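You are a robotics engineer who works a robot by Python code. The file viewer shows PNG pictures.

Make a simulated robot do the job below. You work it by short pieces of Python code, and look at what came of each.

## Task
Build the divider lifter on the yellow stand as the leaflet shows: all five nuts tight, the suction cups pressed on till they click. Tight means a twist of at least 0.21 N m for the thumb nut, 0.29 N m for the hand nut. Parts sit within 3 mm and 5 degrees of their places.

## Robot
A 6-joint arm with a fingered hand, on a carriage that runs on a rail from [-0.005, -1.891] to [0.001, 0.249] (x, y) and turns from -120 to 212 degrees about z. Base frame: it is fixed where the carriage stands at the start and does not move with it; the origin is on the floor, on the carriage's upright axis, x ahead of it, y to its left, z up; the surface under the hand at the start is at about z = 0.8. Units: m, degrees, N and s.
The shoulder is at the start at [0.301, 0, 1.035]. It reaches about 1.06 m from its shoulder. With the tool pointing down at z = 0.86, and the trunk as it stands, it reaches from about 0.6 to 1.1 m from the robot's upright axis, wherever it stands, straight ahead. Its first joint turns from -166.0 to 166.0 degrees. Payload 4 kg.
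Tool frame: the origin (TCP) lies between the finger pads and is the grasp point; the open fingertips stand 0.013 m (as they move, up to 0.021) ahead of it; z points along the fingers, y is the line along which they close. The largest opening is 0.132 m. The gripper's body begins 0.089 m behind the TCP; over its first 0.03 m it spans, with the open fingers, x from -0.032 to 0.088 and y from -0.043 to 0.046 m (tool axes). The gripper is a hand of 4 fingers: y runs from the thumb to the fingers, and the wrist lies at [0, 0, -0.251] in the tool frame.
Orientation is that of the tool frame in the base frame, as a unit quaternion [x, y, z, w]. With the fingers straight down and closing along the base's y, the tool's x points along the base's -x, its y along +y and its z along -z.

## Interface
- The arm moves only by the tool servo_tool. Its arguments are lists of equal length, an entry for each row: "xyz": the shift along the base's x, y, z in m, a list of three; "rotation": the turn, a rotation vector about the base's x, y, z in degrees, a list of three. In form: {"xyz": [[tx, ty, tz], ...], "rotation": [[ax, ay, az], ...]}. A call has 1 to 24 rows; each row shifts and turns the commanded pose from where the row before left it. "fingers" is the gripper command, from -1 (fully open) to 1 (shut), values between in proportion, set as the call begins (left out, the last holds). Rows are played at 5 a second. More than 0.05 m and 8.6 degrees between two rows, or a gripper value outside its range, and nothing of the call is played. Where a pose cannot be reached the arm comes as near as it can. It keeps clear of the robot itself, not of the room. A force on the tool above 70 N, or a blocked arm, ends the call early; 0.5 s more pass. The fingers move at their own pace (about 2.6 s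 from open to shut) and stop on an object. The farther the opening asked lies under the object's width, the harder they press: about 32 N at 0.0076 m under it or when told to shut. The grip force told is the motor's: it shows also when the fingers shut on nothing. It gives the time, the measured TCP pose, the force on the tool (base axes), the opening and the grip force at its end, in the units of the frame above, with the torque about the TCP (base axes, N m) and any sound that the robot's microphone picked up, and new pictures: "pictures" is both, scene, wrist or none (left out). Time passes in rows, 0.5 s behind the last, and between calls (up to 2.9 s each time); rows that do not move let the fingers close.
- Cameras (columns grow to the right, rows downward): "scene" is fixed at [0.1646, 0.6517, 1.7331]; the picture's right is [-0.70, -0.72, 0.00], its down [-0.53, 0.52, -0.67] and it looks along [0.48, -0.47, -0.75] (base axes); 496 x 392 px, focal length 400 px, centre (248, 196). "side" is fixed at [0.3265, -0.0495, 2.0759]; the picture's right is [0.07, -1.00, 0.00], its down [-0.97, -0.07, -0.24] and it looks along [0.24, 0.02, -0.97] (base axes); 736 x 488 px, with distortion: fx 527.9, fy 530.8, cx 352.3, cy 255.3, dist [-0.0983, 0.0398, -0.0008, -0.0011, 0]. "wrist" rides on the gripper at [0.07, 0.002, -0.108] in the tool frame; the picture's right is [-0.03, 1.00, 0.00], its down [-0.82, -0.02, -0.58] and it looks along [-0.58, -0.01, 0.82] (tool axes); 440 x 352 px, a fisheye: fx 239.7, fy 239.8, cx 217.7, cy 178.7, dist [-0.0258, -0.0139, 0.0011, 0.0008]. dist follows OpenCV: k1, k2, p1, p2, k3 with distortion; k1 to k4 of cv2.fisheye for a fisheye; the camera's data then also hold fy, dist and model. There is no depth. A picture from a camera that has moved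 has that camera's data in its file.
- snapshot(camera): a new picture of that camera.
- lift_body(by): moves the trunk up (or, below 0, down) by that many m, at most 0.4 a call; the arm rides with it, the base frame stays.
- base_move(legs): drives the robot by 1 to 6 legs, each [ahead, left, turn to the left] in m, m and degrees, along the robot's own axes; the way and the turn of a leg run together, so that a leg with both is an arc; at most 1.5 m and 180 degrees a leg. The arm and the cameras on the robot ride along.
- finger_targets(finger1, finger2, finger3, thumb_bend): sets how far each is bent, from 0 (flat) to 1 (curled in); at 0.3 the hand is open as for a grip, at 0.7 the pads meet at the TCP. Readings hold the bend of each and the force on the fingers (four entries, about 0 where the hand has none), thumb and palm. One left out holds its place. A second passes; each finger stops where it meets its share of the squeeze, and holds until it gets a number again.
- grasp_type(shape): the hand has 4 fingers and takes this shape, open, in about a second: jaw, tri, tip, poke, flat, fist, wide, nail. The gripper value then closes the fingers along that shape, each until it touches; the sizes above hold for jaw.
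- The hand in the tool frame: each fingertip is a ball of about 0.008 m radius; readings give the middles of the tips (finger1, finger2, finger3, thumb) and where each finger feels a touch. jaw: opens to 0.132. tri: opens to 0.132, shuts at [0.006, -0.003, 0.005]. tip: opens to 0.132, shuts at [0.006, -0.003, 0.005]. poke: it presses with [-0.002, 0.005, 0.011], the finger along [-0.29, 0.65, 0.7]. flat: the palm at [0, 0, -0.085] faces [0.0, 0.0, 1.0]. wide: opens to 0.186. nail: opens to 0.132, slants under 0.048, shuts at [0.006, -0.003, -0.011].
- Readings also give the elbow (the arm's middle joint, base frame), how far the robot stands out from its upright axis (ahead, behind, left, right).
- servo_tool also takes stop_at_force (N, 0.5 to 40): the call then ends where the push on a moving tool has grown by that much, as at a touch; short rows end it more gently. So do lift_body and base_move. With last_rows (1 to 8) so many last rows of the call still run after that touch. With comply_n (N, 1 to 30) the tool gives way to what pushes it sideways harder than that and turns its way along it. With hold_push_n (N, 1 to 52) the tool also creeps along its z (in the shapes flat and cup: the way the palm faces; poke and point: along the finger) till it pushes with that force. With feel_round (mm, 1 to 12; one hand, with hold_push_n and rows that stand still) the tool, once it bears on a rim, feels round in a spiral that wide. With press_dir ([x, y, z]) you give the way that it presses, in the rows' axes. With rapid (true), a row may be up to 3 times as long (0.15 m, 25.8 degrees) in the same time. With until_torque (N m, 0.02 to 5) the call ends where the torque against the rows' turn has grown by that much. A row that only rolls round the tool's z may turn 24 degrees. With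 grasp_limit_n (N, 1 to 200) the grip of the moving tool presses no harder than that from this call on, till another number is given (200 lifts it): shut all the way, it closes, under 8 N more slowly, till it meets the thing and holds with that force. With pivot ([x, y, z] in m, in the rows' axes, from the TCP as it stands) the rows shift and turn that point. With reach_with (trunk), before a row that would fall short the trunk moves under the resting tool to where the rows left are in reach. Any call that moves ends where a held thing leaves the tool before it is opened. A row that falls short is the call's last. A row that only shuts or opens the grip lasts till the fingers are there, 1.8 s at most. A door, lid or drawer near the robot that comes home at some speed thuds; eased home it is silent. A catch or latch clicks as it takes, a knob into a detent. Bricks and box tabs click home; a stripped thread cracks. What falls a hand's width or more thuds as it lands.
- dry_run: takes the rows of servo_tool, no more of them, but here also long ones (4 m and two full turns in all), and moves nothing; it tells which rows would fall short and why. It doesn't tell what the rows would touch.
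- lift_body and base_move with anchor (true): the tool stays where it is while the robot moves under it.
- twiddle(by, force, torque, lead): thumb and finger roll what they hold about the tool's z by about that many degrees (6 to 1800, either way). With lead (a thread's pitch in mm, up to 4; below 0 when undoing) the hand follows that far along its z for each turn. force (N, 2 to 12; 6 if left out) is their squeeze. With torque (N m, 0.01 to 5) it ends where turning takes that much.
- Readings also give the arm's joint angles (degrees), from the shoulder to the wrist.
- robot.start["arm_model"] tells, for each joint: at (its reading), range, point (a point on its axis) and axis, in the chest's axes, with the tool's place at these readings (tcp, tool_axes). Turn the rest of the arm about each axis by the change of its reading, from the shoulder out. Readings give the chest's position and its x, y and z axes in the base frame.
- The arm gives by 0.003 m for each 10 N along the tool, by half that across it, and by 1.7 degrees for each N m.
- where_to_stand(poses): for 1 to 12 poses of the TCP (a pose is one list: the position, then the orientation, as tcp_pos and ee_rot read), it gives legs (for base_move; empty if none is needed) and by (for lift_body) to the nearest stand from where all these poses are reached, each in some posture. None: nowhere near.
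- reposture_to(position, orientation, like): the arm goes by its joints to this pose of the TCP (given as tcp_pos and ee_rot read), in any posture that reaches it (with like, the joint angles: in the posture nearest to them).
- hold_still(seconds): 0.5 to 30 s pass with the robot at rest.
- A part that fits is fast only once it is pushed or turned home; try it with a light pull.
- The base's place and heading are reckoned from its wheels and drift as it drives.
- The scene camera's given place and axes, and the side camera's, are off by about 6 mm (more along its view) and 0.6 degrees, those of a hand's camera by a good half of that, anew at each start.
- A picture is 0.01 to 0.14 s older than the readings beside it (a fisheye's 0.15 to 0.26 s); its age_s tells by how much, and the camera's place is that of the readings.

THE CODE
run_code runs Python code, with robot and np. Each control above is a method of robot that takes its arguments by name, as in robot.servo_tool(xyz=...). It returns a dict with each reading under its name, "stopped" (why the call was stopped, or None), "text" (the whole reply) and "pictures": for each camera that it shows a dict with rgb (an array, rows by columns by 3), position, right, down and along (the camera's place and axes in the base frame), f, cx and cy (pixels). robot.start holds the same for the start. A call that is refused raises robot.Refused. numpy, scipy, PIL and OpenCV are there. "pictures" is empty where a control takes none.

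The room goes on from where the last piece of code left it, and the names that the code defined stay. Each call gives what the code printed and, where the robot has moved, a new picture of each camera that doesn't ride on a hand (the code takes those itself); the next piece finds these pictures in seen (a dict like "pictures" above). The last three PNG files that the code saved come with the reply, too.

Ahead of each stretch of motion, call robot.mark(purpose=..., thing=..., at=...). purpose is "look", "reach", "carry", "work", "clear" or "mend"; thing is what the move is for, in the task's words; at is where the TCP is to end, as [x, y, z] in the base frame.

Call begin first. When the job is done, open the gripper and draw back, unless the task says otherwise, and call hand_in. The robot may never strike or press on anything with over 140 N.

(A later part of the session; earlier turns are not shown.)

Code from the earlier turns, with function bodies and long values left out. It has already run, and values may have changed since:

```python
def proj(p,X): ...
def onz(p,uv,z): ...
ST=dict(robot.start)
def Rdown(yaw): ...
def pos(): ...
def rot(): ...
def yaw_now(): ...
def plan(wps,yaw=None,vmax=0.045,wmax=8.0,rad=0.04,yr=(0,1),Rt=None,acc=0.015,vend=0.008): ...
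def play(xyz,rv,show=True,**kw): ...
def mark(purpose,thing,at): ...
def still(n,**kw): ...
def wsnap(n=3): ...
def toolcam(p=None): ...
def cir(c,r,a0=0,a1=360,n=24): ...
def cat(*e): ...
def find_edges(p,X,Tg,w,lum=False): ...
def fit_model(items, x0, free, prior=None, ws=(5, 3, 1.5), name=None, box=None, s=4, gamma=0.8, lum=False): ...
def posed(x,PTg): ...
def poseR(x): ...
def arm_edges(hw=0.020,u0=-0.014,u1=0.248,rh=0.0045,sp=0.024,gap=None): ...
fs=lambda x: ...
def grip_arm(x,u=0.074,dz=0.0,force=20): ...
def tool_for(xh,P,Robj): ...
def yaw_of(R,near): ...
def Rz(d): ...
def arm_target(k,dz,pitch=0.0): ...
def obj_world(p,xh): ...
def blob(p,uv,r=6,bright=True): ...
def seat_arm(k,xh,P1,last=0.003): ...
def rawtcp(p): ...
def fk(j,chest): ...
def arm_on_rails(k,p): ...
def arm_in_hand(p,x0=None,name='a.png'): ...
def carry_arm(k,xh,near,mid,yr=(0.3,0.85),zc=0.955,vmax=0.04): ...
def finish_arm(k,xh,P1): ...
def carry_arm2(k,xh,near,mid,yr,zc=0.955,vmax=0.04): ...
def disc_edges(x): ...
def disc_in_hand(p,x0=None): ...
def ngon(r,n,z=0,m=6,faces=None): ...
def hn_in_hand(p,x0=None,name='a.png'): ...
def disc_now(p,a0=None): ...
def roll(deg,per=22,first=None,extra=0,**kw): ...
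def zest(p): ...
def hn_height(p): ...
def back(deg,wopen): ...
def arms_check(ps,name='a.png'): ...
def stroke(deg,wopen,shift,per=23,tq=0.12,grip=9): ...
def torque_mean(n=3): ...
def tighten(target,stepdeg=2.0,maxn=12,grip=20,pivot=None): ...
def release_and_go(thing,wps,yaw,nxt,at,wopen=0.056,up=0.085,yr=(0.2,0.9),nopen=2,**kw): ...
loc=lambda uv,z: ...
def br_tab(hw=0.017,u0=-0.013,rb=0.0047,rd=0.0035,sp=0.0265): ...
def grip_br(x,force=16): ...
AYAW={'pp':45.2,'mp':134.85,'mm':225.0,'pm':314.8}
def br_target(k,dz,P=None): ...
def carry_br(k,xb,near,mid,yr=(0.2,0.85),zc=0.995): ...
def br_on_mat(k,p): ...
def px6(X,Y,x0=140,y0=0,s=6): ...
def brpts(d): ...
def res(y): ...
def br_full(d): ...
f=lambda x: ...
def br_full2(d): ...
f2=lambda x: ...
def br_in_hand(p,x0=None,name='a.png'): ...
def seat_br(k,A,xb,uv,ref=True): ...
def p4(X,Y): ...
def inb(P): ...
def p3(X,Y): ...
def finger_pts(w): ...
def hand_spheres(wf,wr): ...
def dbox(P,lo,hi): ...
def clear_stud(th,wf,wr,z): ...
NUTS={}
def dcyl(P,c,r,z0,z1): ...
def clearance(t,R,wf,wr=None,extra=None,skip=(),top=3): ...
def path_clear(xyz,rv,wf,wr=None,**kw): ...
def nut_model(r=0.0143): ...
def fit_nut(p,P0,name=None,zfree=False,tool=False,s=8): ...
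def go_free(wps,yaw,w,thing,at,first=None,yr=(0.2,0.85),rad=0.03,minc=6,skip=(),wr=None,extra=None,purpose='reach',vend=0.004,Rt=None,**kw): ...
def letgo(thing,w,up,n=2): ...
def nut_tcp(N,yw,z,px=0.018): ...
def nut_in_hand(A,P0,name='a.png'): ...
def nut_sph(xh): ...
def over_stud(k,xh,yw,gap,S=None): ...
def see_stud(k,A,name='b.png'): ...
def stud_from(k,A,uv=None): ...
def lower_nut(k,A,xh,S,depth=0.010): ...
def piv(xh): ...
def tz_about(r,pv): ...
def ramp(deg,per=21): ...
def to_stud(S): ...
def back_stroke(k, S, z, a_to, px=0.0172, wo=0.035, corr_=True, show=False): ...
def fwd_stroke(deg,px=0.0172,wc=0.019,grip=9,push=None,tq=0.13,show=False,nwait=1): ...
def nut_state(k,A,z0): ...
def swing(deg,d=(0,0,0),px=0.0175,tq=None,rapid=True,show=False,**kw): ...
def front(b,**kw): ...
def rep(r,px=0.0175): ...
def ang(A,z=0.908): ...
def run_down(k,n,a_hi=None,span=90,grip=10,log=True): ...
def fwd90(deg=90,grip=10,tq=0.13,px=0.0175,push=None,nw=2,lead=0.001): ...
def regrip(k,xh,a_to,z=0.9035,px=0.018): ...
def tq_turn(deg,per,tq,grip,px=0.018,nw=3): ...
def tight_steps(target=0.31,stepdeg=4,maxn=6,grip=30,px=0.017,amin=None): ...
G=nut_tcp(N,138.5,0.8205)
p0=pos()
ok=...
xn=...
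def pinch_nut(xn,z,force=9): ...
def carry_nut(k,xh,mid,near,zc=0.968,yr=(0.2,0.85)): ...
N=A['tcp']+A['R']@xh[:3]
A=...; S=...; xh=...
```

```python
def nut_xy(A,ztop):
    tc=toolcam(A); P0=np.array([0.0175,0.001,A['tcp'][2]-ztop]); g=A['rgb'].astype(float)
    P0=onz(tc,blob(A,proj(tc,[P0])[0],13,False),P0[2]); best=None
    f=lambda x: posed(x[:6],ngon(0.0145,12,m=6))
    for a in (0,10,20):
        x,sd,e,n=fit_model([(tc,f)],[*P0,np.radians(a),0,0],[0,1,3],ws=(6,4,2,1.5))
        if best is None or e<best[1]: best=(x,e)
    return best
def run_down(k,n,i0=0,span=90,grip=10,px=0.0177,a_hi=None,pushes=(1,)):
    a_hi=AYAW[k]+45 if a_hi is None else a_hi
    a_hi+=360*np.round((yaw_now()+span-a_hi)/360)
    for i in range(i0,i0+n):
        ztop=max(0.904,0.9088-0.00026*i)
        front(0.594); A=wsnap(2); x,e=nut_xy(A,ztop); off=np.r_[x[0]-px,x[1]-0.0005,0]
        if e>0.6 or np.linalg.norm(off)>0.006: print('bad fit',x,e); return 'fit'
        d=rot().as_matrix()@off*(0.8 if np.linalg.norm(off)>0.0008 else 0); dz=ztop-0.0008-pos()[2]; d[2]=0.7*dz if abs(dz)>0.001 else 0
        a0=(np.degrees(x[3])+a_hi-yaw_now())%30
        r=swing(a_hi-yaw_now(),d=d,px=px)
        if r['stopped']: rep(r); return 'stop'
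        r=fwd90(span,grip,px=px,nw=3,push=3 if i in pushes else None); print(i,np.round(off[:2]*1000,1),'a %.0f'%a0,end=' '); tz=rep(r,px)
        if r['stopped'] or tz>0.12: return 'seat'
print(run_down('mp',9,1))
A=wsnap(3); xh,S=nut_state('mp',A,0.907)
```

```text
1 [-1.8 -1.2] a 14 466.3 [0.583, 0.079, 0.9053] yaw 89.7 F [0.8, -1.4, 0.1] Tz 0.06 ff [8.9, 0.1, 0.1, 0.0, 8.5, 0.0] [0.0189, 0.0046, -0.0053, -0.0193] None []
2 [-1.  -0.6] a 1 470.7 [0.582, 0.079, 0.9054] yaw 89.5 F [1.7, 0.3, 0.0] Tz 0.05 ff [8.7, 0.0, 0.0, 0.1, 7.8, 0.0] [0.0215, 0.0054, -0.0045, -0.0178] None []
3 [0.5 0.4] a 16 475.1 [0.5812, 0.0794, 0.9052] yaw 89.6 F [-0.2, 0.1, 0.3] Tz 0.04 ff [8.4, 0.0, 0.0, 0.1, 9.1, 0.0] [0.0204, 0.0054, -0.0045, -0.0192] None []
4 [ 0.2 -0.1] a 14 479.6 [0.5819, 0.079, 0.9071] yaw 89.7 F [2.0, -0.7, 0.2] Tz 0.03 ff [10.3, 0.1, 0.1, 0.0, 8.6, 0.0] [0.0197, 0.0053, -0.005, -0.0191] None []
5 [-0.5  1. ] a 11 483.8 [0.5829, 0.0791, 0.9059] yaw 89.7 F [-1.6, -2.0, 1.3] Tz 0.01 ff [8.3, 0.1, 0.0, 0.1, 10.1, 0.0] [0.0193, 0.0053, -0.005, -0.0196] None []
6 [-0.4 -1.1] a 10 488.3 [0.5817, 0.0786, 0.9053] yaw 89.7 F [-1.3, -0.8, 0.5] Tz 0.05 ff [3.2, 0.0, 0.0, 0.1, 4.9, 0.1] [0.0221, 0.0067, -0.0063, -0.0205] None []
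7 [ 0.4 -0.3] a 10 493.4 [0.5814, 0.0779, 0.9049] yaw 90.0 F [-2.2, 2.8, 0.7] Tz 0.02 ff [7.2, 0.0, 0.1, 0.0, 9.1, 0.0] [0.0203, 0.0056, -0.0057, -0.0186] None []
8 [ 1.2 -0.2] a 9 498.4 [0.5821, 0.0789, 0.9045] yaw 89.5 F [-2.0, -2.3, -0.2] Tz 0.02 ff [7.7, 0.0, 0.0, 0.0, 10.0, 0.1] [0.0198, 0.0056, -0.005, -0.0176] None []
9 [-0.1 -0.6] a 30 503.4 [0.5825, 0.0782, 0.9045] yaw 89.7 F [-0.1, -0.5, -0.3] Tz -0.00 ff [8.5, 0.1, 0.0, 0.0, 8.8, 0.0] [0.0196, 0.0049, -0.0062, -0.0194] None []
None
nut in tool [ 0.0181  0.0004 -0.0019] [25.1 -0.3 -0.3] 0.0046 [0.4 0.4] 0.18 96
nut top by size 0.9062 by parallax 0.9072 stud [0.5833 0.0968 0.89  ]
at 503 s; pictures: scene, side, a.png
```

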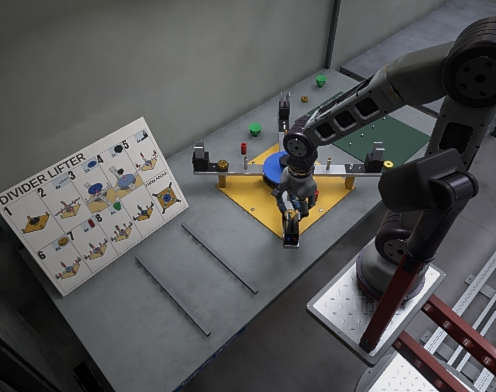

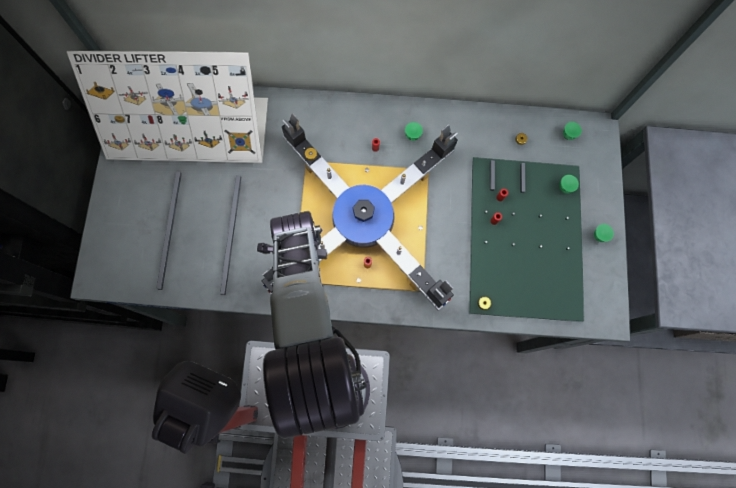

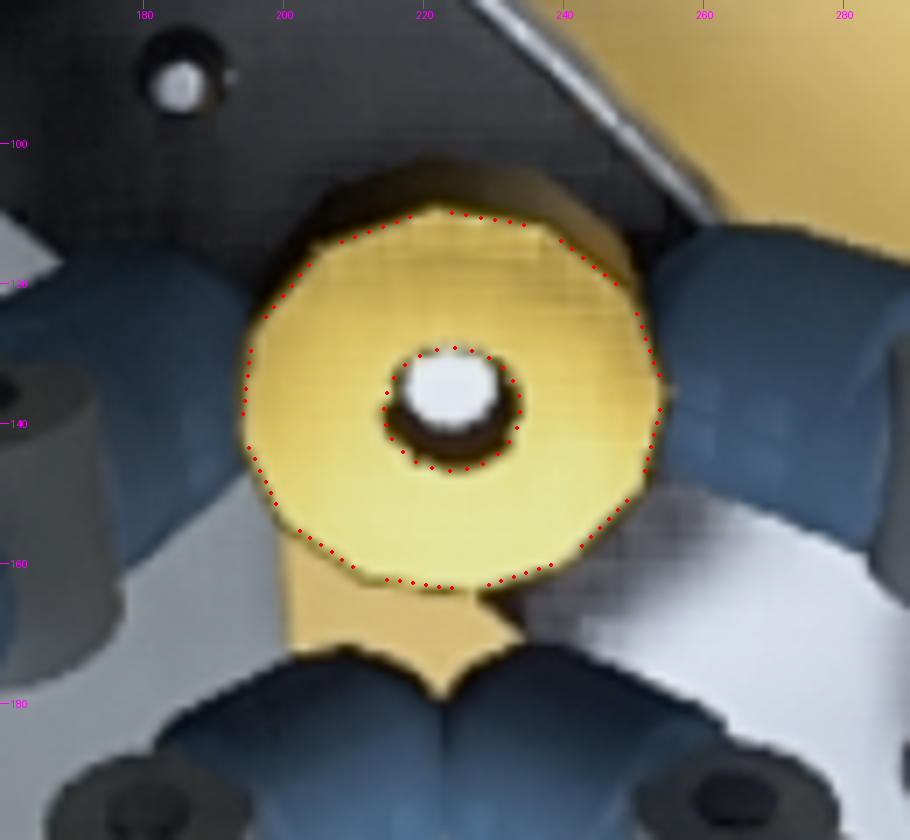

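```python
print(run_down('mp',13,10))
A=wsnap(3); xh,S=nut_state('mp',A,0.9045)
```

```text
10 [ 0.8 -0.3] a 28 508.6 [0.583, 0.0797, 0.9043] yaw 89.7 F [0.1, 0.2, 0.4] Tz 0.02 ff [8.8, 0.0, 0.0, 0.0, 8.4, 0.0] [0.02, 0.0049, -0.0053, -0.0182] None []
11 [ 0.2 -0.3] a 26 513.0 [0.5821, 0.0779, 0.9044] yaw 89.5 F [-1.1, -1.9, -0.4] Tz 0.03 ff [7.8, 0.1, 0.1, 0.0, 10.6, 0.1] [0.0216, 0.0061, -0.0046, -0.0189] None []
12 [ 0.2 -0.7] a 26 517.4 [0.5831, 0.0777, 0.9063] yaw 89.5 F [-1.3, -2.2, -0.2] Tz 0.03 ff [4.7, 0.1, 0.0, 0.1, 6.8, 0.0] [0.0205, 0.0058, -0.005, -0.0203] None []
13 [-0.3 -0.8] a 23 521.9 [0.5816, 0.0787, 0.9047] yaw 89.6 F [-2.8, -1.0, 1.0] Tz -0.02 ff [4.6, 0.0, 0.0, 0.1, 7.0, 0.0] [0.0208, 0.0054, -0.0059, -0.0189] None []
14 [ 0.1 -0.6] a 21 526.3 [0.5829, 0.0798, 0.9034] yaw 89.7 F [-0.1, -1.7, 0.9] Tz 0.04 ff [8.2, 0.0, 0.1, 0.0, 9.1, 0.0] [0.0194, 0.005, -0.0055, -0.0199] None []
15 [-0.6 -1.4] a 27 530.6 [0.582, 0.0786, 0.903] yaw 89.8 F [-4.0, -1.4, 0.6] Tz 0.06 ff [8.1, 0.0, 0.0, 0.0, 11.1, 0.0] [0.0199, 0.0049, -0.0052, -0.0183] None []
16 [1.1 0.3] a 16 534.9 [0.5818, 0.0783, 0.9038] yaw 89.7 F [-2.1, -1.3, -0.7] Tz 0.06 ff [5.2, 0.0, 0.0, 0.0, 8.1, 0.0] [0.0208, 0.0049, -0.0052, -0.0185] None []
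17 [ 0.5 -0.8] a 11 539.2 [0.5807, 0.0782, 0.9044] yaw 89.9 F [0.2, 0.9, -0.8] Tz 0.15 ff [10.4, 0.0, 0.0, 0.0, 8.5, 0.0] [0.0204, 0.0049, -0.0052, -0.0182] None []
seat
nut in tool [0.0171 0.001  0.0005] [ 3.3 -1.  -0.5] 0.0047 [0.5 0.4] 0.13 92
nut top by size 0.9036 by parallax 0.9075 stud [0.584  0.0985 0.89  ]
at 539 s; pictures: scene, side, a.png
```

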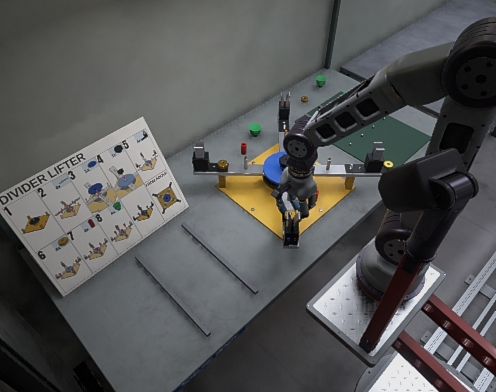

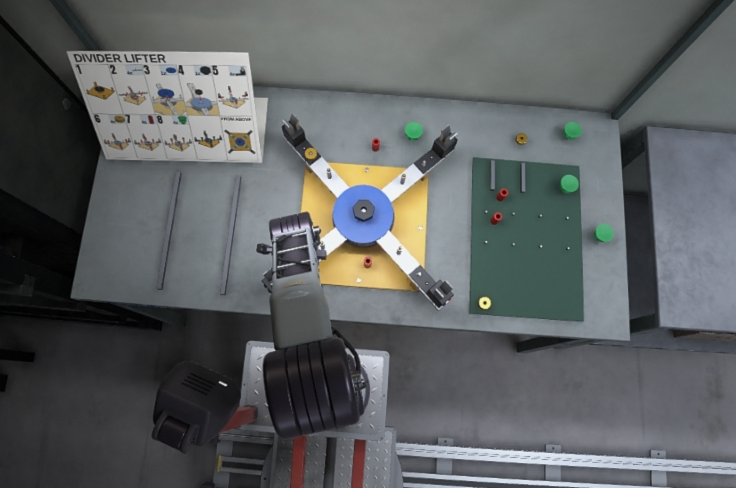

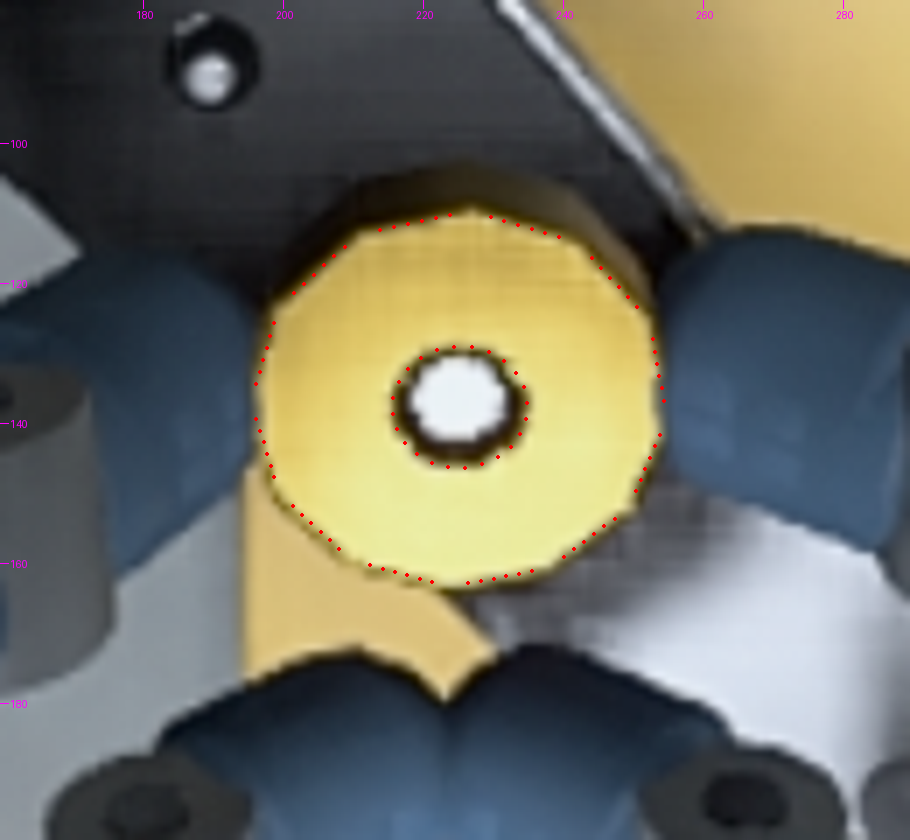

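```python
regrip('mp',xh,AYAW['mp']+27,z=0.903)
tz=tq_turn(50,2.5,0.29,30)
if tz<0.31: tz=tight_steps(amin=AYAW['mp']-40,px=0.0175)
A=wsnap(3); xh,S=nut_state('mp',A,0.904)
```

```text
541.8 [0.5999, 0.0904, 0.9014] yaw 161.7 F [0.5, -0.2, -0.9] Tz 0.03 ff [0.1, 0.0, 0.0, 0.0, 0.1, 0.0] [0.0259, 0.0049, -0.0052, -0.0258] None []
29.8 [-0.01, 0.0, 0.24]
547.3 [0.5941, 0.0824, 0.9014] yaw 131.4 F [0.6, 1.9, 0.1] Tz 0.27 ff [29.1, 0.0, 0.0, 0.1, 28.1, 0.0] [0.0201, 0.0049, -0.0043, -0.0169] stopped in row 16: the torque grew by the amount asked; the commanded pose is now the measured one []
548.2 [0.5926, 0.0812, 0.9026] yaw 127.6 F [0.3, 1.8, -0.6] Tz 0.33 ff [30.1, 0.1, 0.0, 0.0, 28.4, 0.0] [0.0201, 0.0049, -0.0043, -0.0176] None []
nut in tool [ 0.0182  0.0011 -0.0023] [22.8 -2.6  0.8] 0.0046 [0.6 0.5] 0.22 85
nut top by size 0.9048 by parallax 0.9051 stud [0.5832 0.0966 0.89  ]
at 548 s; pictures: scene, side, a.png
```

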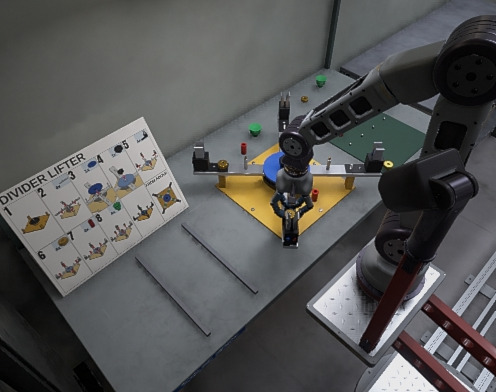

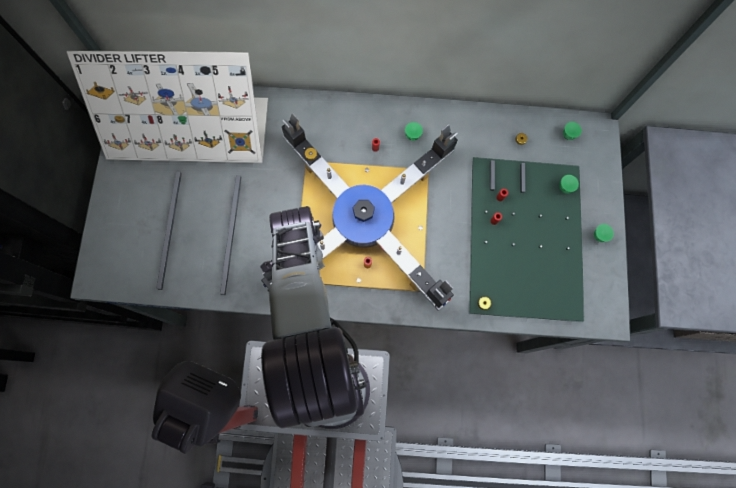

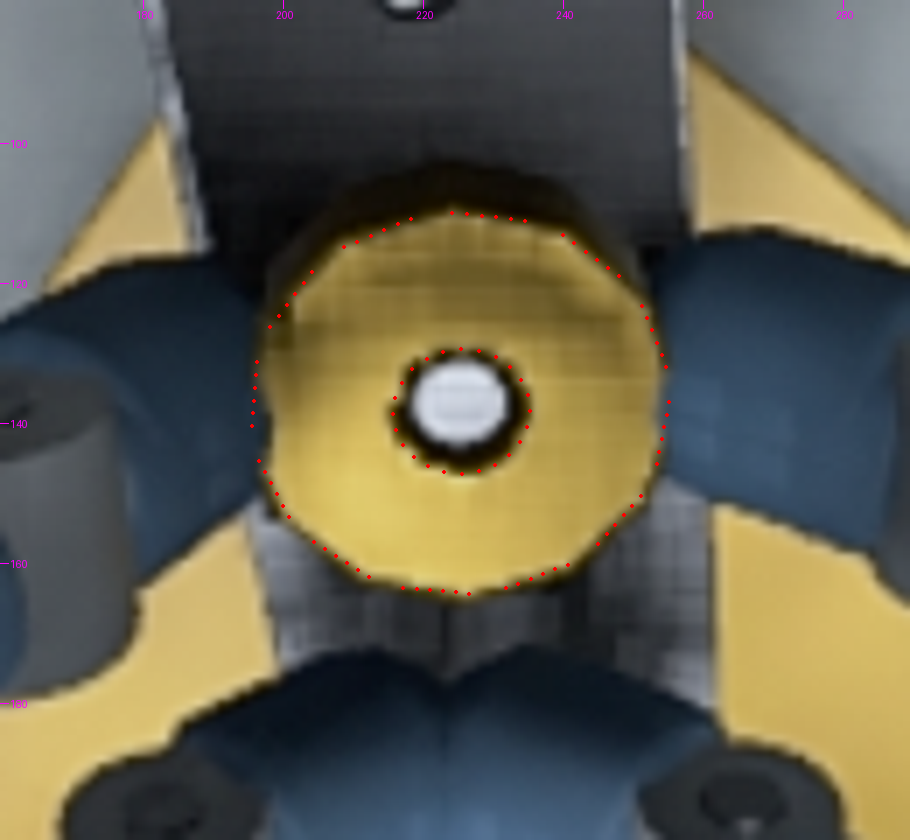

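```python
NUTS['mp']=0.33
N=np.array([0.5405,-0.3511,0.822]); G=nut_tcp(N,37.7,0.8205); p0=pos()
ok=go_free([[p0[0],p0[1],0.968],[0.645,-0.20,0.968],[0.60,-0.32,0.95],[G[0],G[1],0.89],G+[0,0,0.03]],37.7,0.038,'thumb nut',G,first=letgo('thumb nut',0.038,0.06),yr=(0.15,0.85),skip=('nutmp','tabmp','studmp','armmp'),minc=10,rad=0.045)
if ok:
    A=wsnap(4); xn=fit_nut(A,N,'a.png')
```

```text
every row is in reach 18 [('postmp', (19.6, 2)), ('jawmm', (19.8, 10)), ('postmm', (29.0, 8)), ('blockmm', (34.1, 14))]
t 550.0 pos [0.5925, 0.0811, 0.9031] yaw 127.0 tilt [0.2 0.2] F [0.3, 0.0, -0.2] T [0.0, -0.03, 0.0] w 0.0377 g 0.0 stop None
   | mean force: [0.04, 0.4, -0.4]
   | joints allow a turn about the tool's z of: [190.0, -150.0]
[0.0, 0.0, 0.1, 0.0, 0.0, 0.0]
t 554.1 pos [0.5263, -0.3596, 0.8504] yaw 37.1 tilt [-0.1  0.3] F [0.0, -0.2, 0.3] T [0.0, -0.01, -0.02] w 0.0374 g 0.0 stop None
   | joints allow a turn about the tool's z of: [180.0, -160.0]
[ 0.5407 -0.3495  0.822 ] ang 22.3 [0.0145 0.0045] 0.12 64
at 554 s; pictures: scene, side, a.png
```

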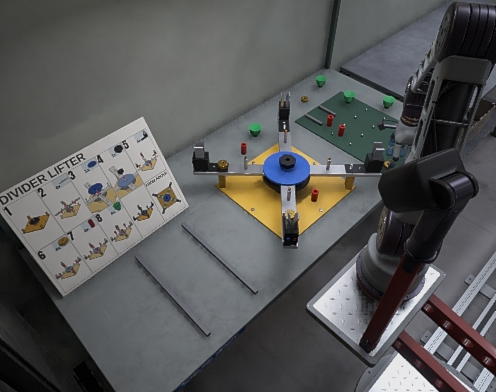

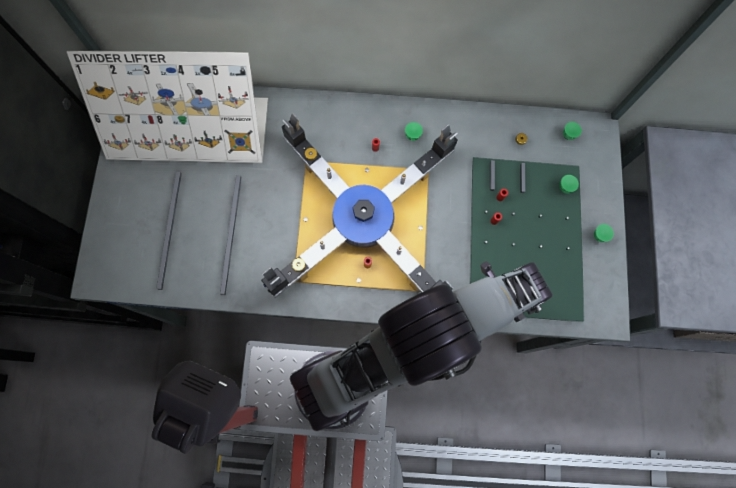

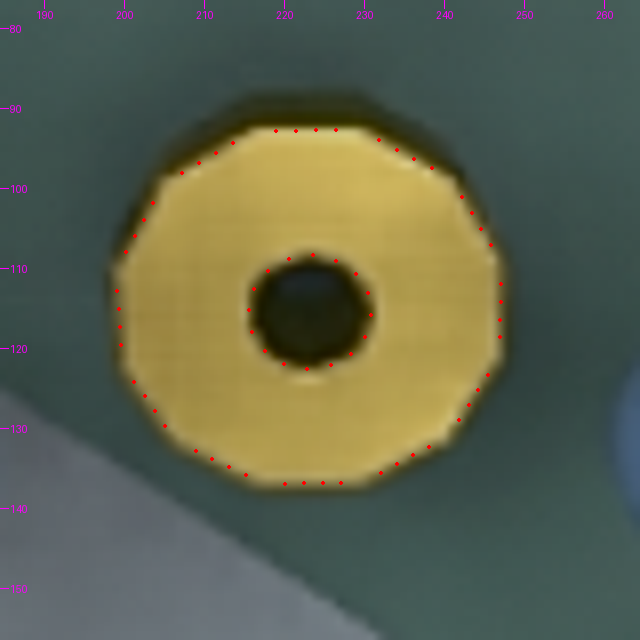

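```python
def nut_tcp(N,yw,z,px=0.0184): return np.r_[np.array(N[:2])-(Rdown(yw).as_matrix()@[px,0.0005,0])[:2],z]
A,xh=pinch_nut(xn,0.8208)
if ST['finger forces'][0]>5 and abs(xh[0]-0.018)<0.003:
    p0=pos(); A,xh=carry_nut('pm',xh,[[0.70,-0.29,0.968]],0,zc=0.965)
```

```text
t 555.3 pos [0.5254, -0.36, 0.8225] yaw 37.6 tilt [-0.1 -0.5] F [0.1, -0.6, 0.4] T [0.01, -0.02, -0.01] w 0.0374 g 0.0 stop None
   | joints allow a turn about the tool's z of: [180.0, -160.0]
t 557.4 pos [0.5256, -0.3588, 0.8207] yaw 37.6 tilt [-0.1 -0.5] F [-0.2, -0.4, -0.4] T [-0.01, 0.01, 0.02] w 0.0168 g 8.6 stop None
   | mean force: [0.15, -0.14, 0.02]
   | touch: [[0.0179, 0.0133, 0.0044], -, -, [0.0187, -0.0148, 0.0044]]
   | joints allow a turn about the tool's z of: [180.0, -160.0]
[[0.018, 0.0188, 0.0049], [-0.0186, 0.0067, 0.0042], [-0.0184, -0.0044, 0.0039], [0.0178, -0.0204, 0.0051]] [7.9, 0.1, 0.0, 0.0, 7.9, 0.0]
nut in tool [ 0.0168 -0.0002 -0.0018] [17.2 -1.6  0.6] 0.0045 [0.4 0.4] 0.11 96
every row is in reach 15 [('blockpm', (8.8, 14)), ('jawpm', (21.8, 12)), ('armmm', (33.0, 0)), ('jawmm', (42.9, 4))]
t 560.8 pos [0.8387, -0.1813, 0.9226] yaw -0.0 tilt [0.2 0.2] F [0.2, -0.5, -0.8] T [-0.01, 0.03, 0.02] w 0.0162 g 9.1 stop None
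   | touch: [[0.0182, 0.0142, 0.0048], -, -, [0.0192, -0.014, 0.0044]]
   | joints allow a turn about the tool's z of: [100.0, -240.0]
[7.5, 0.0, 0.1, 0.0, 7.7, 0.1] [19.2, 26.5, 0.0, 97.8, 0.5, 55.7, 70.5]
nut in tool [ 0.0167 -0.0001 -0.0022] [18.  -1.7  0.4] 0.0045 [0.5 0.5] 0.25 90
(array([ 0.85725705, -0.17896393,  0.89      ]), array([249.80397445,  83.65005182])) [ 0.85569754 -0.18167719  0.92436687]
at 561 s; pictures: scene, side, a.png, b.png
```

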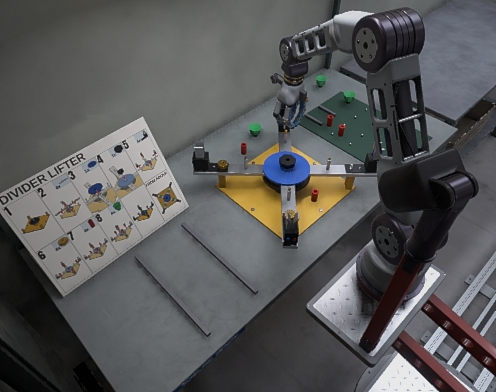

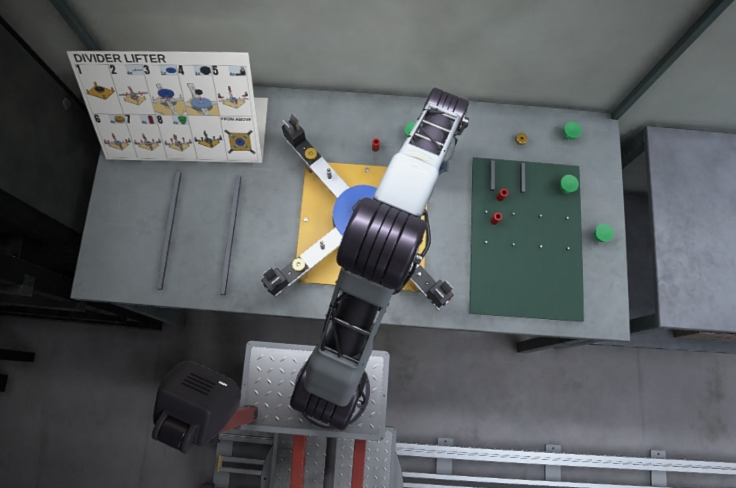

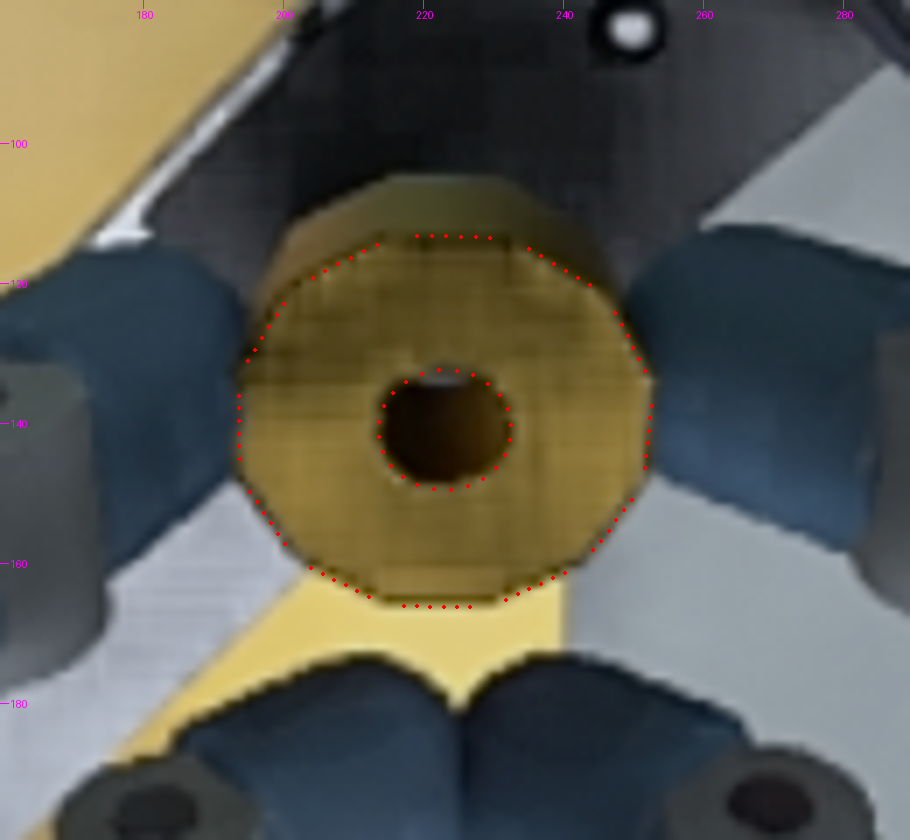

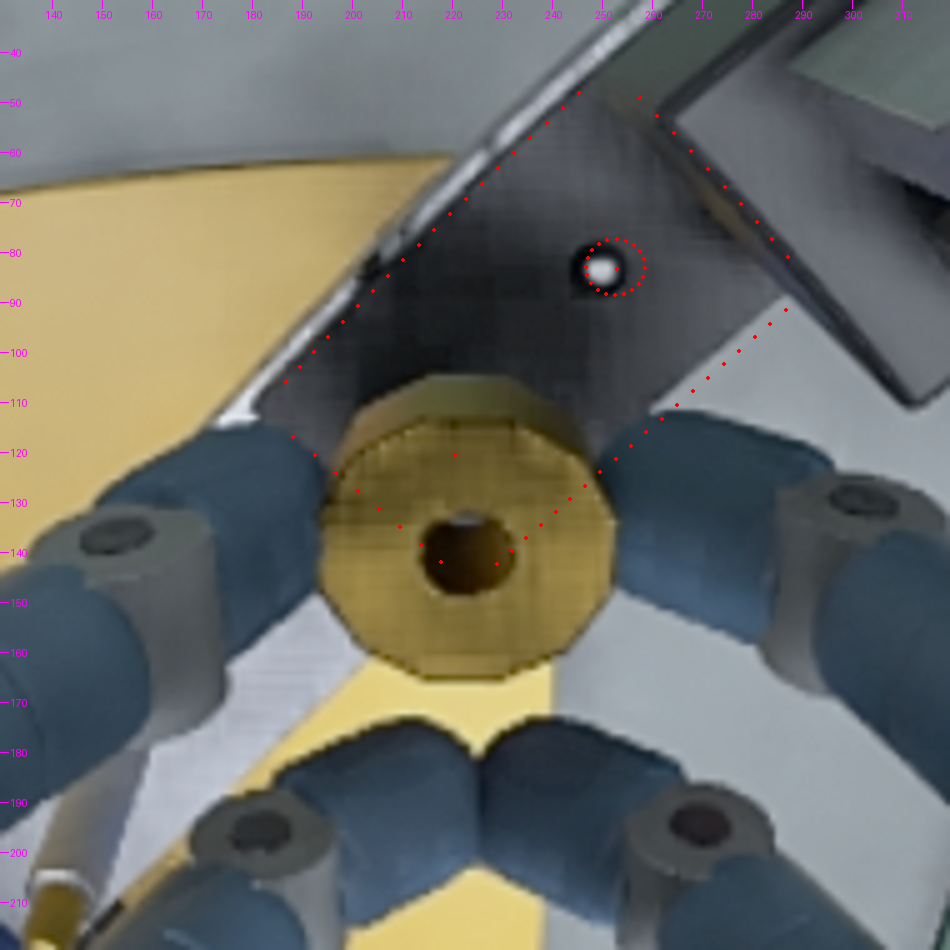

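```python
S,uv=stud_from('pm',A)
A,xh=lower_nut('pm',A,xh,S,depth=0.0105)
N=A['tcp']+A['R']@xh[:3]
if N[2]<0.912:
    mark('work','thumb nut',over_stud('pm',xh,AYAW['pm']-45,-0.009))
    r=play(np.zeros((11,3)),[[0,0,-8.15]]*11,pivot=piv(xh),hold_push_n=2,until_torque=0.15,show=False); rep(r,xh[0])
    A=wsnap(3); xh,S=nut_state('pm',A,0.909)
```

```text
shift [0.0015595  0.00271326 0.        ] gap 0.007366873187364398
t 563.4 pos [0.8397, -0.1798, 0.9084] yaw -0.0 tilt [0.3 0.2] F [-1.0, -0.7, 0.3] T [-0.01, 0.02, -0.02] w 0.0158 g 8.8 stop stopped in row 10: the force on the tool changed by as much as was asked; the commanded pose now lies on the row's line, as far along as the tool got
   | touch: [[0.0173, 0.0138, 0.0048], -, -, [0.0195, -0.0141, 0.0046]]
   | joints allow a turn about the tool's z of: [100.0, -240.0]
   | stopped in row 10: the force on the tool changed by as much as was asked; the commanded pose now lies on the row's line, as far along as the tool got
[-1.26, -0.26, 0.67] [8.4, 0.1, 0.0, 0.0, 7.6, 0.0]
nut in tool [ 0.0169  0.0005 -0.0027] [17.5 -1.6  0.1] 0.0045 [0.5 0.6] 0.23 93
nut top [ 0.85687711 -0.17968817  0.91132937] on stud by 0.005670632306928436 stud (array([ 0.85633477, -0.17995652,  0.89      ]), array([259.34753363,  92.88789238]))
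566.5 [0.858, -0.1634, 0.9075] yaw -90.2 F [-2.2, -2.0, 2.1] Tz 0.03 ff [9.3, 0.1, 0.0, 0.1, 7.8, 0.1] [0.0208, 0.0067, -0.0044, -0.0185] None []
nut in tool [ 0.0165  0.0009 -0.0008] [16.2 -0.5 -0.3] 0.0047 [0.5 0.5] 0.2 91
nut top by size 0.9082 by parallax 0.9130 stud [ 0.8555 -0.1815  0.89  ]
at 567 s; pictures: scene, side, a.png
```

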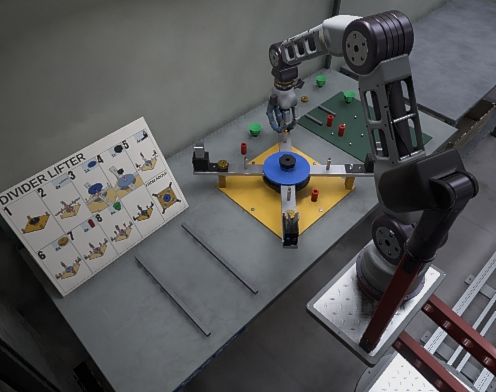

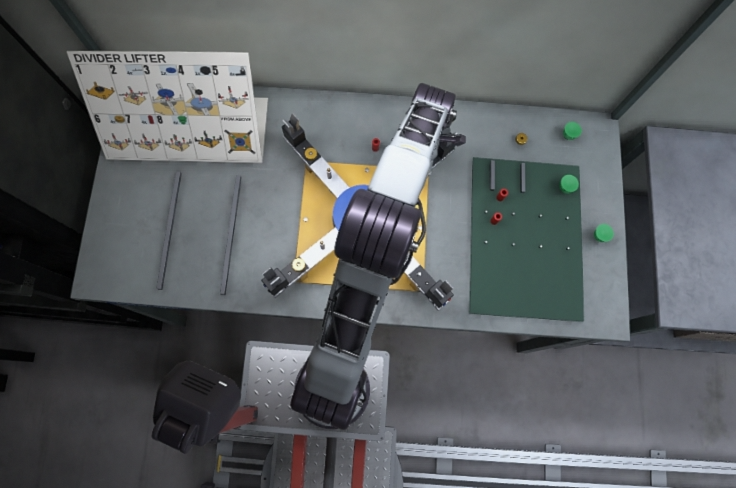

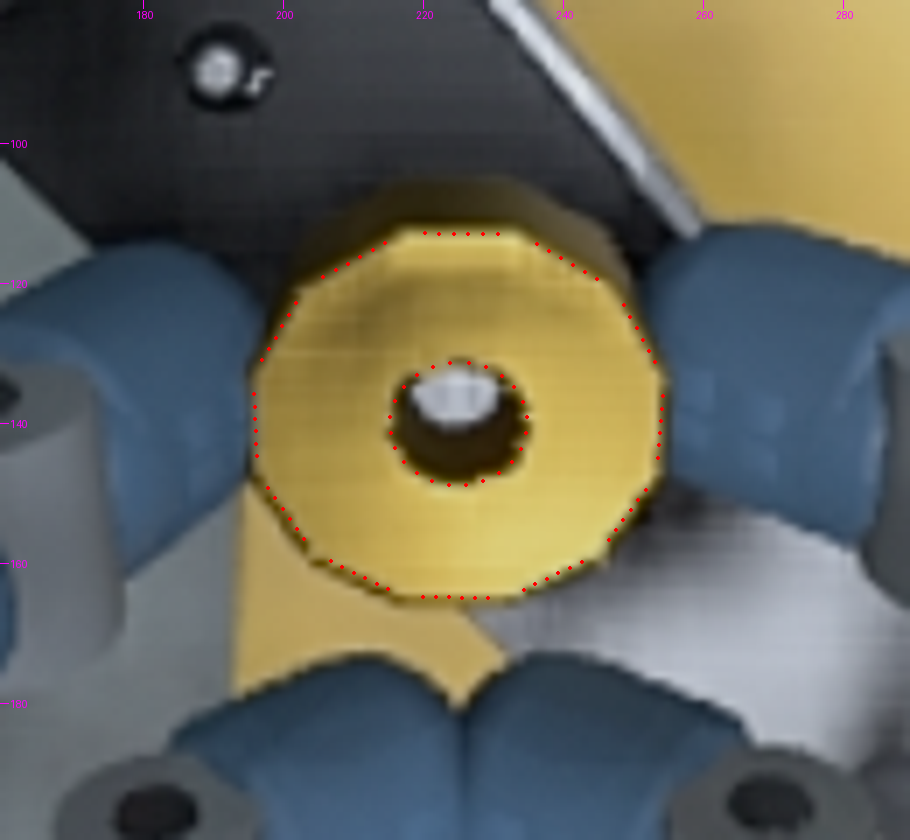

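```python
print(run_down('pm',9,1))
A=wsnap(3); xh,S=nut_state('pm',A,0.907)
```

```text
1 [-0.3  0.6] a 16 572.1 [0.8584, -0.1632, 0.9026] yaw -90.5 F [0.0, -1.6, 3.6] Tz 0.04 ff [10.5, 0.1, 0.0, 0.0, 9.7, 0.1] [0.02, 0.0042, -0.0048, -0.0193] None []
2 [0.4 0.6] a 16 576.5 [0.8586, -0.1636, 0.9046] yaw -90.3 F [-0.2, -1.9, 0.0] Tz 0.02 ff [9.5, 0.1, 0.1, 0.0, 8.8, 0.1] [0.0193, 0.0062, -0.0048, -0.0188] None []
3 [0.5 0.5] a 14 580.9 [0.8587, -0.1621, 0.9062] yaw -90.1 F [0.3, 1.1, 0.6] Tz -0.00 ff [9.5, 0.1, 0.1, 0.0, 10.0, 0.0] [0.021, 0.0054, -0.0048, -0.0179] None []
4 [0.5 0.7] a 15 585.7 [0.8579, -0.1626, 0.9076] yaw -90.2 F [0.5, -1.1, -0.4] Tz -0.03 ff [3.9, 0.0, 0.0, 0.0, 4.1, 0.0] [0.0198, 0.0061, -0.0057, -0.021] None []
5 [-0.6 -0.4] a 7 591.0 [0.8591, -0.1621, 0.9061] yaw -90.1 F [-1.4, 0.7, -0.8] Tz 0.06 ff [9.4, 0.1, 0.0, 0.0, 7.5, 0.1] [0.0212, 0.0053, -0.0057, -0.0197] None []
6 [-0.6  0.7] a 28 596.1 [0.8574, -0.1617, 0.904] yaw -90.4 F [0.2, 2.2, 0.5] Tz 0.02 ff [8.2, 0.0, 0.0, 0.1, 8.1, 0.1] [0.0192, 0.0053, -0.0046, -0.0199] None []
7 [-0.  -0.9] a 12 600.4 [0.8587, -0.1626, 0.9058] yaw -90.4 F [0.0, -0.5, 0.6] Tz 0.04 ff [8.7, 0.1, 0.0, 0.0, 9.1, 0.1] [0.0216, 0.0046, -0.0048, -0.0191] None []
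8 [0.2 0.4] a 27 604.9 [0.858, -0.1621, 0.9066] yaw -90.6 F [-0.4, -0.6, -0.8] Tz 0.04 ff [9.1, 0.0, 0.0, 0.0, 9.0, 0.0] [0.0207, 0.0064, -0.0048, -0.0187] None []
9 [0.2 0.8] a 25 609.2 [0.857, -0.1605, 0.9041] yaw -90.2 F [2.2, 1.9, 0.4] Tz 0.01 ff [8.4, 0.0, 0.0, 0.0, 10.5, 0.0] [0.0197, 0.0046, -0.0062, -0.0184] None []
None
nut in tool [ 0.0188  0.0003 -0.0015] [25.4 -0.8 -0.2] 0.0046 [0.5 0.5] 0.2 95
nut top by size 0.9060 by parallax 0.9097 stud [ 0.8555 -0.1815  0.89  ]
at 609 s; pictures: scene, side, a.png
```

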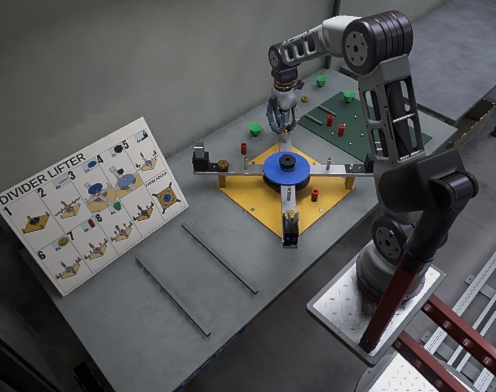

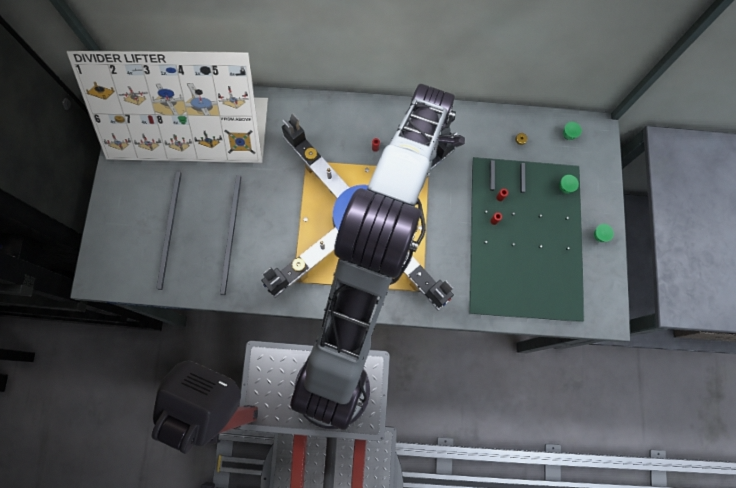

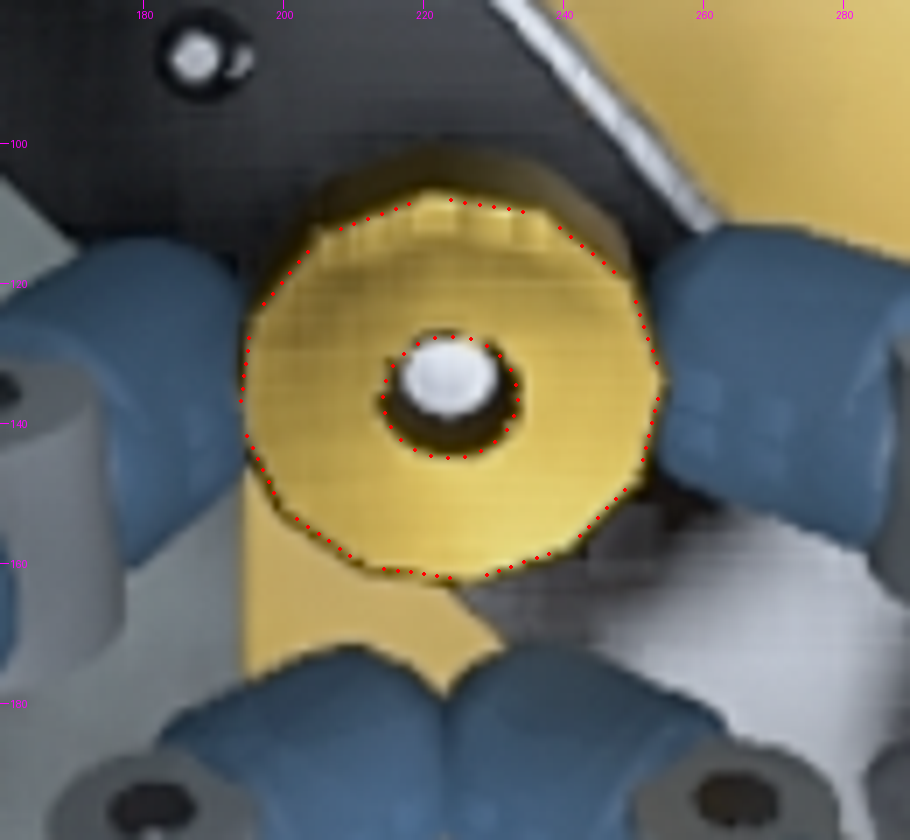

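```python
print(run_down('pm',13,10))
A=wsnap(3); xh,S=nut_state('pm',A,0.9045)
```

```text
10 [ 0.9 -0.8] a 21 613.9 [0.8578, -0.1617, 0.9059] yaw -90.3 F [2.4, 2.7, 0.0] Tz 0.03 ff [7.0, 0.0, 0.1, 0.0, 9.6, 0.0] [0.0204, 0.0061, -0.0042, -0.0194] None []
11 [ 0.  -0.9] a 26 618.1 [0.8576, -0.1622, 0.9053] yaw -90.3 F [-2.2, -2.6, 0.2] Tz 0.04 ff [9.4, 0.0, 0.1, 0.0, 7.6, 0.0] [0.0202, 0.0053, -0.006, -0.019] None []
12 [0.5 0.9] a 23 622.8 [0.8569, -0.1613, 0.9042] yaw -90.5 F [2.5, 3.4, 0.3] Tz 0.04 ff [6.6, 0.1, 0.0, 0.0, 9.4, 0.1] [0.0203, 0.0057, -0.0049, -0.0199] None []
13 [-0.3 -1.2] a 24 627.1 [0.8586, -0.1611, 0.9034] yaw -90.3 F [0.9, -0.2, -0.8] Tz 0.00 ff [8.9, 0.0, 0.0, 0.0, 9.5, 0.0] [0.0192, 0.005, -0.0049, -0.0185] None []
14 [ 1.2 -0.2] a 24 631.6 [0.8573, -0.1632, 0.9032] yaw -90.3 F [0.1, 0.8, 0.8] Tz 0.05 ff [8.5, 0.1, 0.1, 0.1, 8.4, 0.1] [0.02, 0.0051, -0.0054, -0.0202] None []
15 [-0.1 -0.2] a 21 636.4 [0.8569, -0.1623, 0.9027] yaw -90.2 F [-0.2, 1.8, 0.3] Tz 0.04 ff [8.5, 0.0, 0.0, 0.0, 8.9, 0.0] [0.0198, 0.0049, -0.0051, -0.0198] None []
16 [-0.3 -0.5] a 23 641.5 [0.8577, -0.1629, 0.9019] yaw -90.2 F [-0.1, 0.7, -0.1] Tz 0.10 ff [9.5, 0.0, 0.0, 0.1, 9.9, 0.0] [0.0198, 0.0063, -0.0051, -0.0183] None []
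17 [-0.   0.2] a 21 646.1 [0.8585, -0.163, 0.9018] yaw -90.3 F [-0.6, -1.7, -0.2] Tz 0.07 ff [7.9, 0.0, 0.1, 0.0, 8.5, 0.1] [0.0198, 0.0039, -0.0051, -0.0191] None []
18 [-0.6 -0.3] a 13 650.7 [0.8482, -0.1645, 0.903] yaw -62.7 F [-0.5, 2.2, 0.4] Tz 0.06 ff [8.5, 0.0, 0.0, 0.0, 9.2, 0.0] [0.019, 0.0051, -0.0051, -0.0201] stopped in row 7: the torque grew by the amount asked; the commanded pose is now the measured one []
seat
nut in tool [ 0.0189  0.0001 -0.0019] [25.6 -0.   1.1] 0.0043 [0.7 0.6] 0.28 59
nut top by size 0.9043 by parallax 0.9041 stud [ 0.8589 -0.1796  0.89  ]
at 651 s; pictures: scene, side, a.png
```

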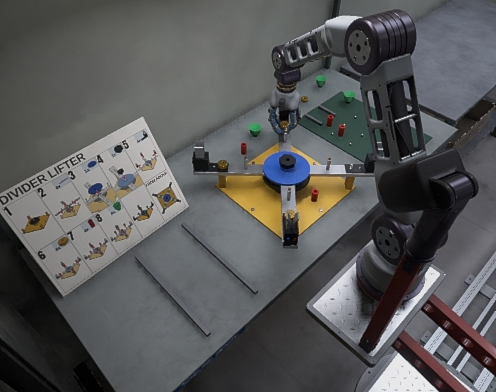

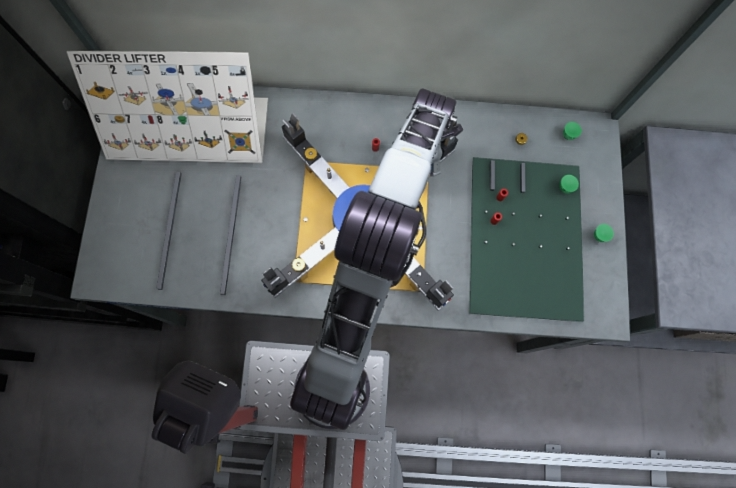

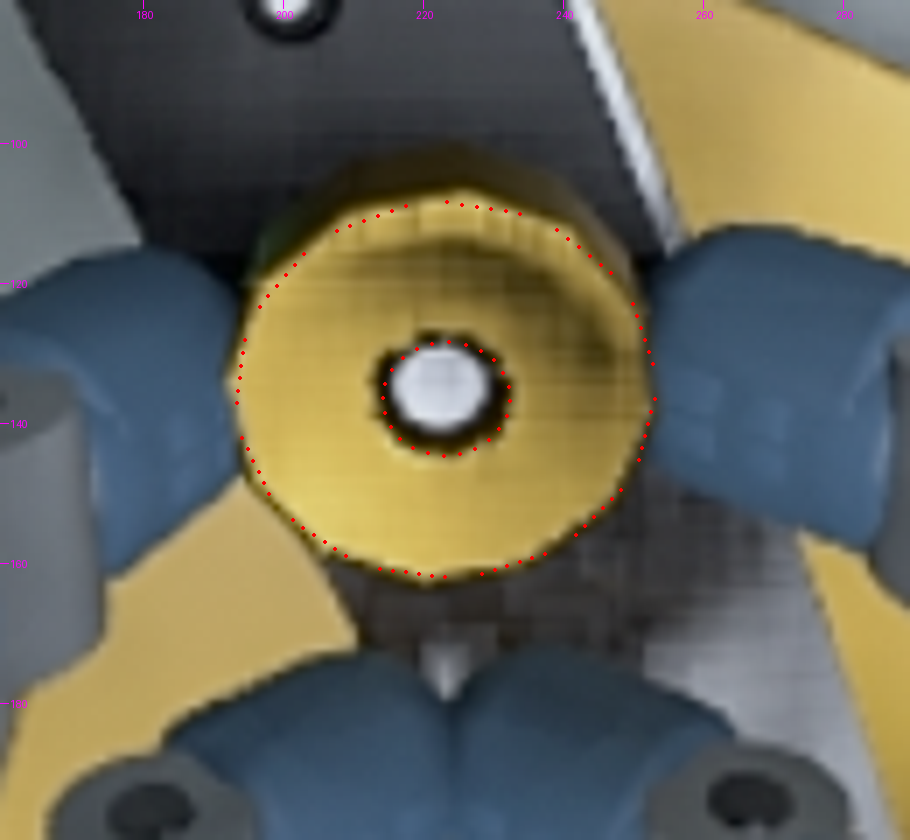

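```python
def regrip(k,a_to,z=0.9033,px=0.018):
    a_to+=360*np.round((yaw_now()-a_to)/360)
    front(0.594); A=wsnap(3); x,e=nut_xy(A,0.904); a0=np.degrees(x[3])%30; print(x[:3],a0,e)
    deg=a_to-yaw_now(); deg+=((15-(a0+deg))+15)%30-15
    d=rot().as_matrix()@np.r_[x[0]-px,x[1]-0.0005,0]; d[2]=0.7*(z-pos()[2])
    r=swing(deg,d=d,px=px); rep(r,px); return r
regrip('pm',AYAW['pm']+25)
tz=tq_turn(47.5,2.5,0.29,30)
if tz<0.31: tz=tight_steps(amin=AYAW['pm']-360-42,px=0.0175)
A=wsnap(3); xh,S=nut_state('pm',A,0.904)
```

```text
[ 0.01805377 -0.00067387 -0.00162216] 10.233998275318276 0.2119471040198706
652.6 [0.8437, -0.1717, 0.9034] yaw -27.8 F [-0.3, 0.8, 0.4] Tz 0.01 ff [0.0, 0.1, 0.0, 0.0, 0.0, 0.0] [0.0265, 0.0051, -0.0051, -0.0257] None []
30.3 [0.0, 0.01, 0.24]
659.2 [0.8524, -0.1647, 0.9031] yaw -67.2 F [-2.0, -0.8, -0.2] Tz 0.28 ff [29.8, 0.1, 0.1, 0.0, 27.8, 0.0] [0.0196, 0.0036, -0.004, -0.0172] stopped in row 20: the torque grew by the amount asked; the commanded pose is now the measured one []
660.1 [0.8528, -0.1643, 0.9034] yaw -71.0 F [-1.4, -0.3, -0.2] Tz 0.42 ff [30.5, 0.1, 0.0, 0.0, 29.6, 0.0] [0.0196, 0.0036, -0.004, -0.0172] None []
nut in tool [ 0.0173  0.0017 -0.0002] [12.6 -2.2 -0.5] 0.0047 [0.5 0.5] 0.14 84
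nut top by size 0.9038 by parallax 0.9055 stud [ 0.8569 -0.1818  0.89  ]
at 660 s; pictures: scene, side, a.png
```

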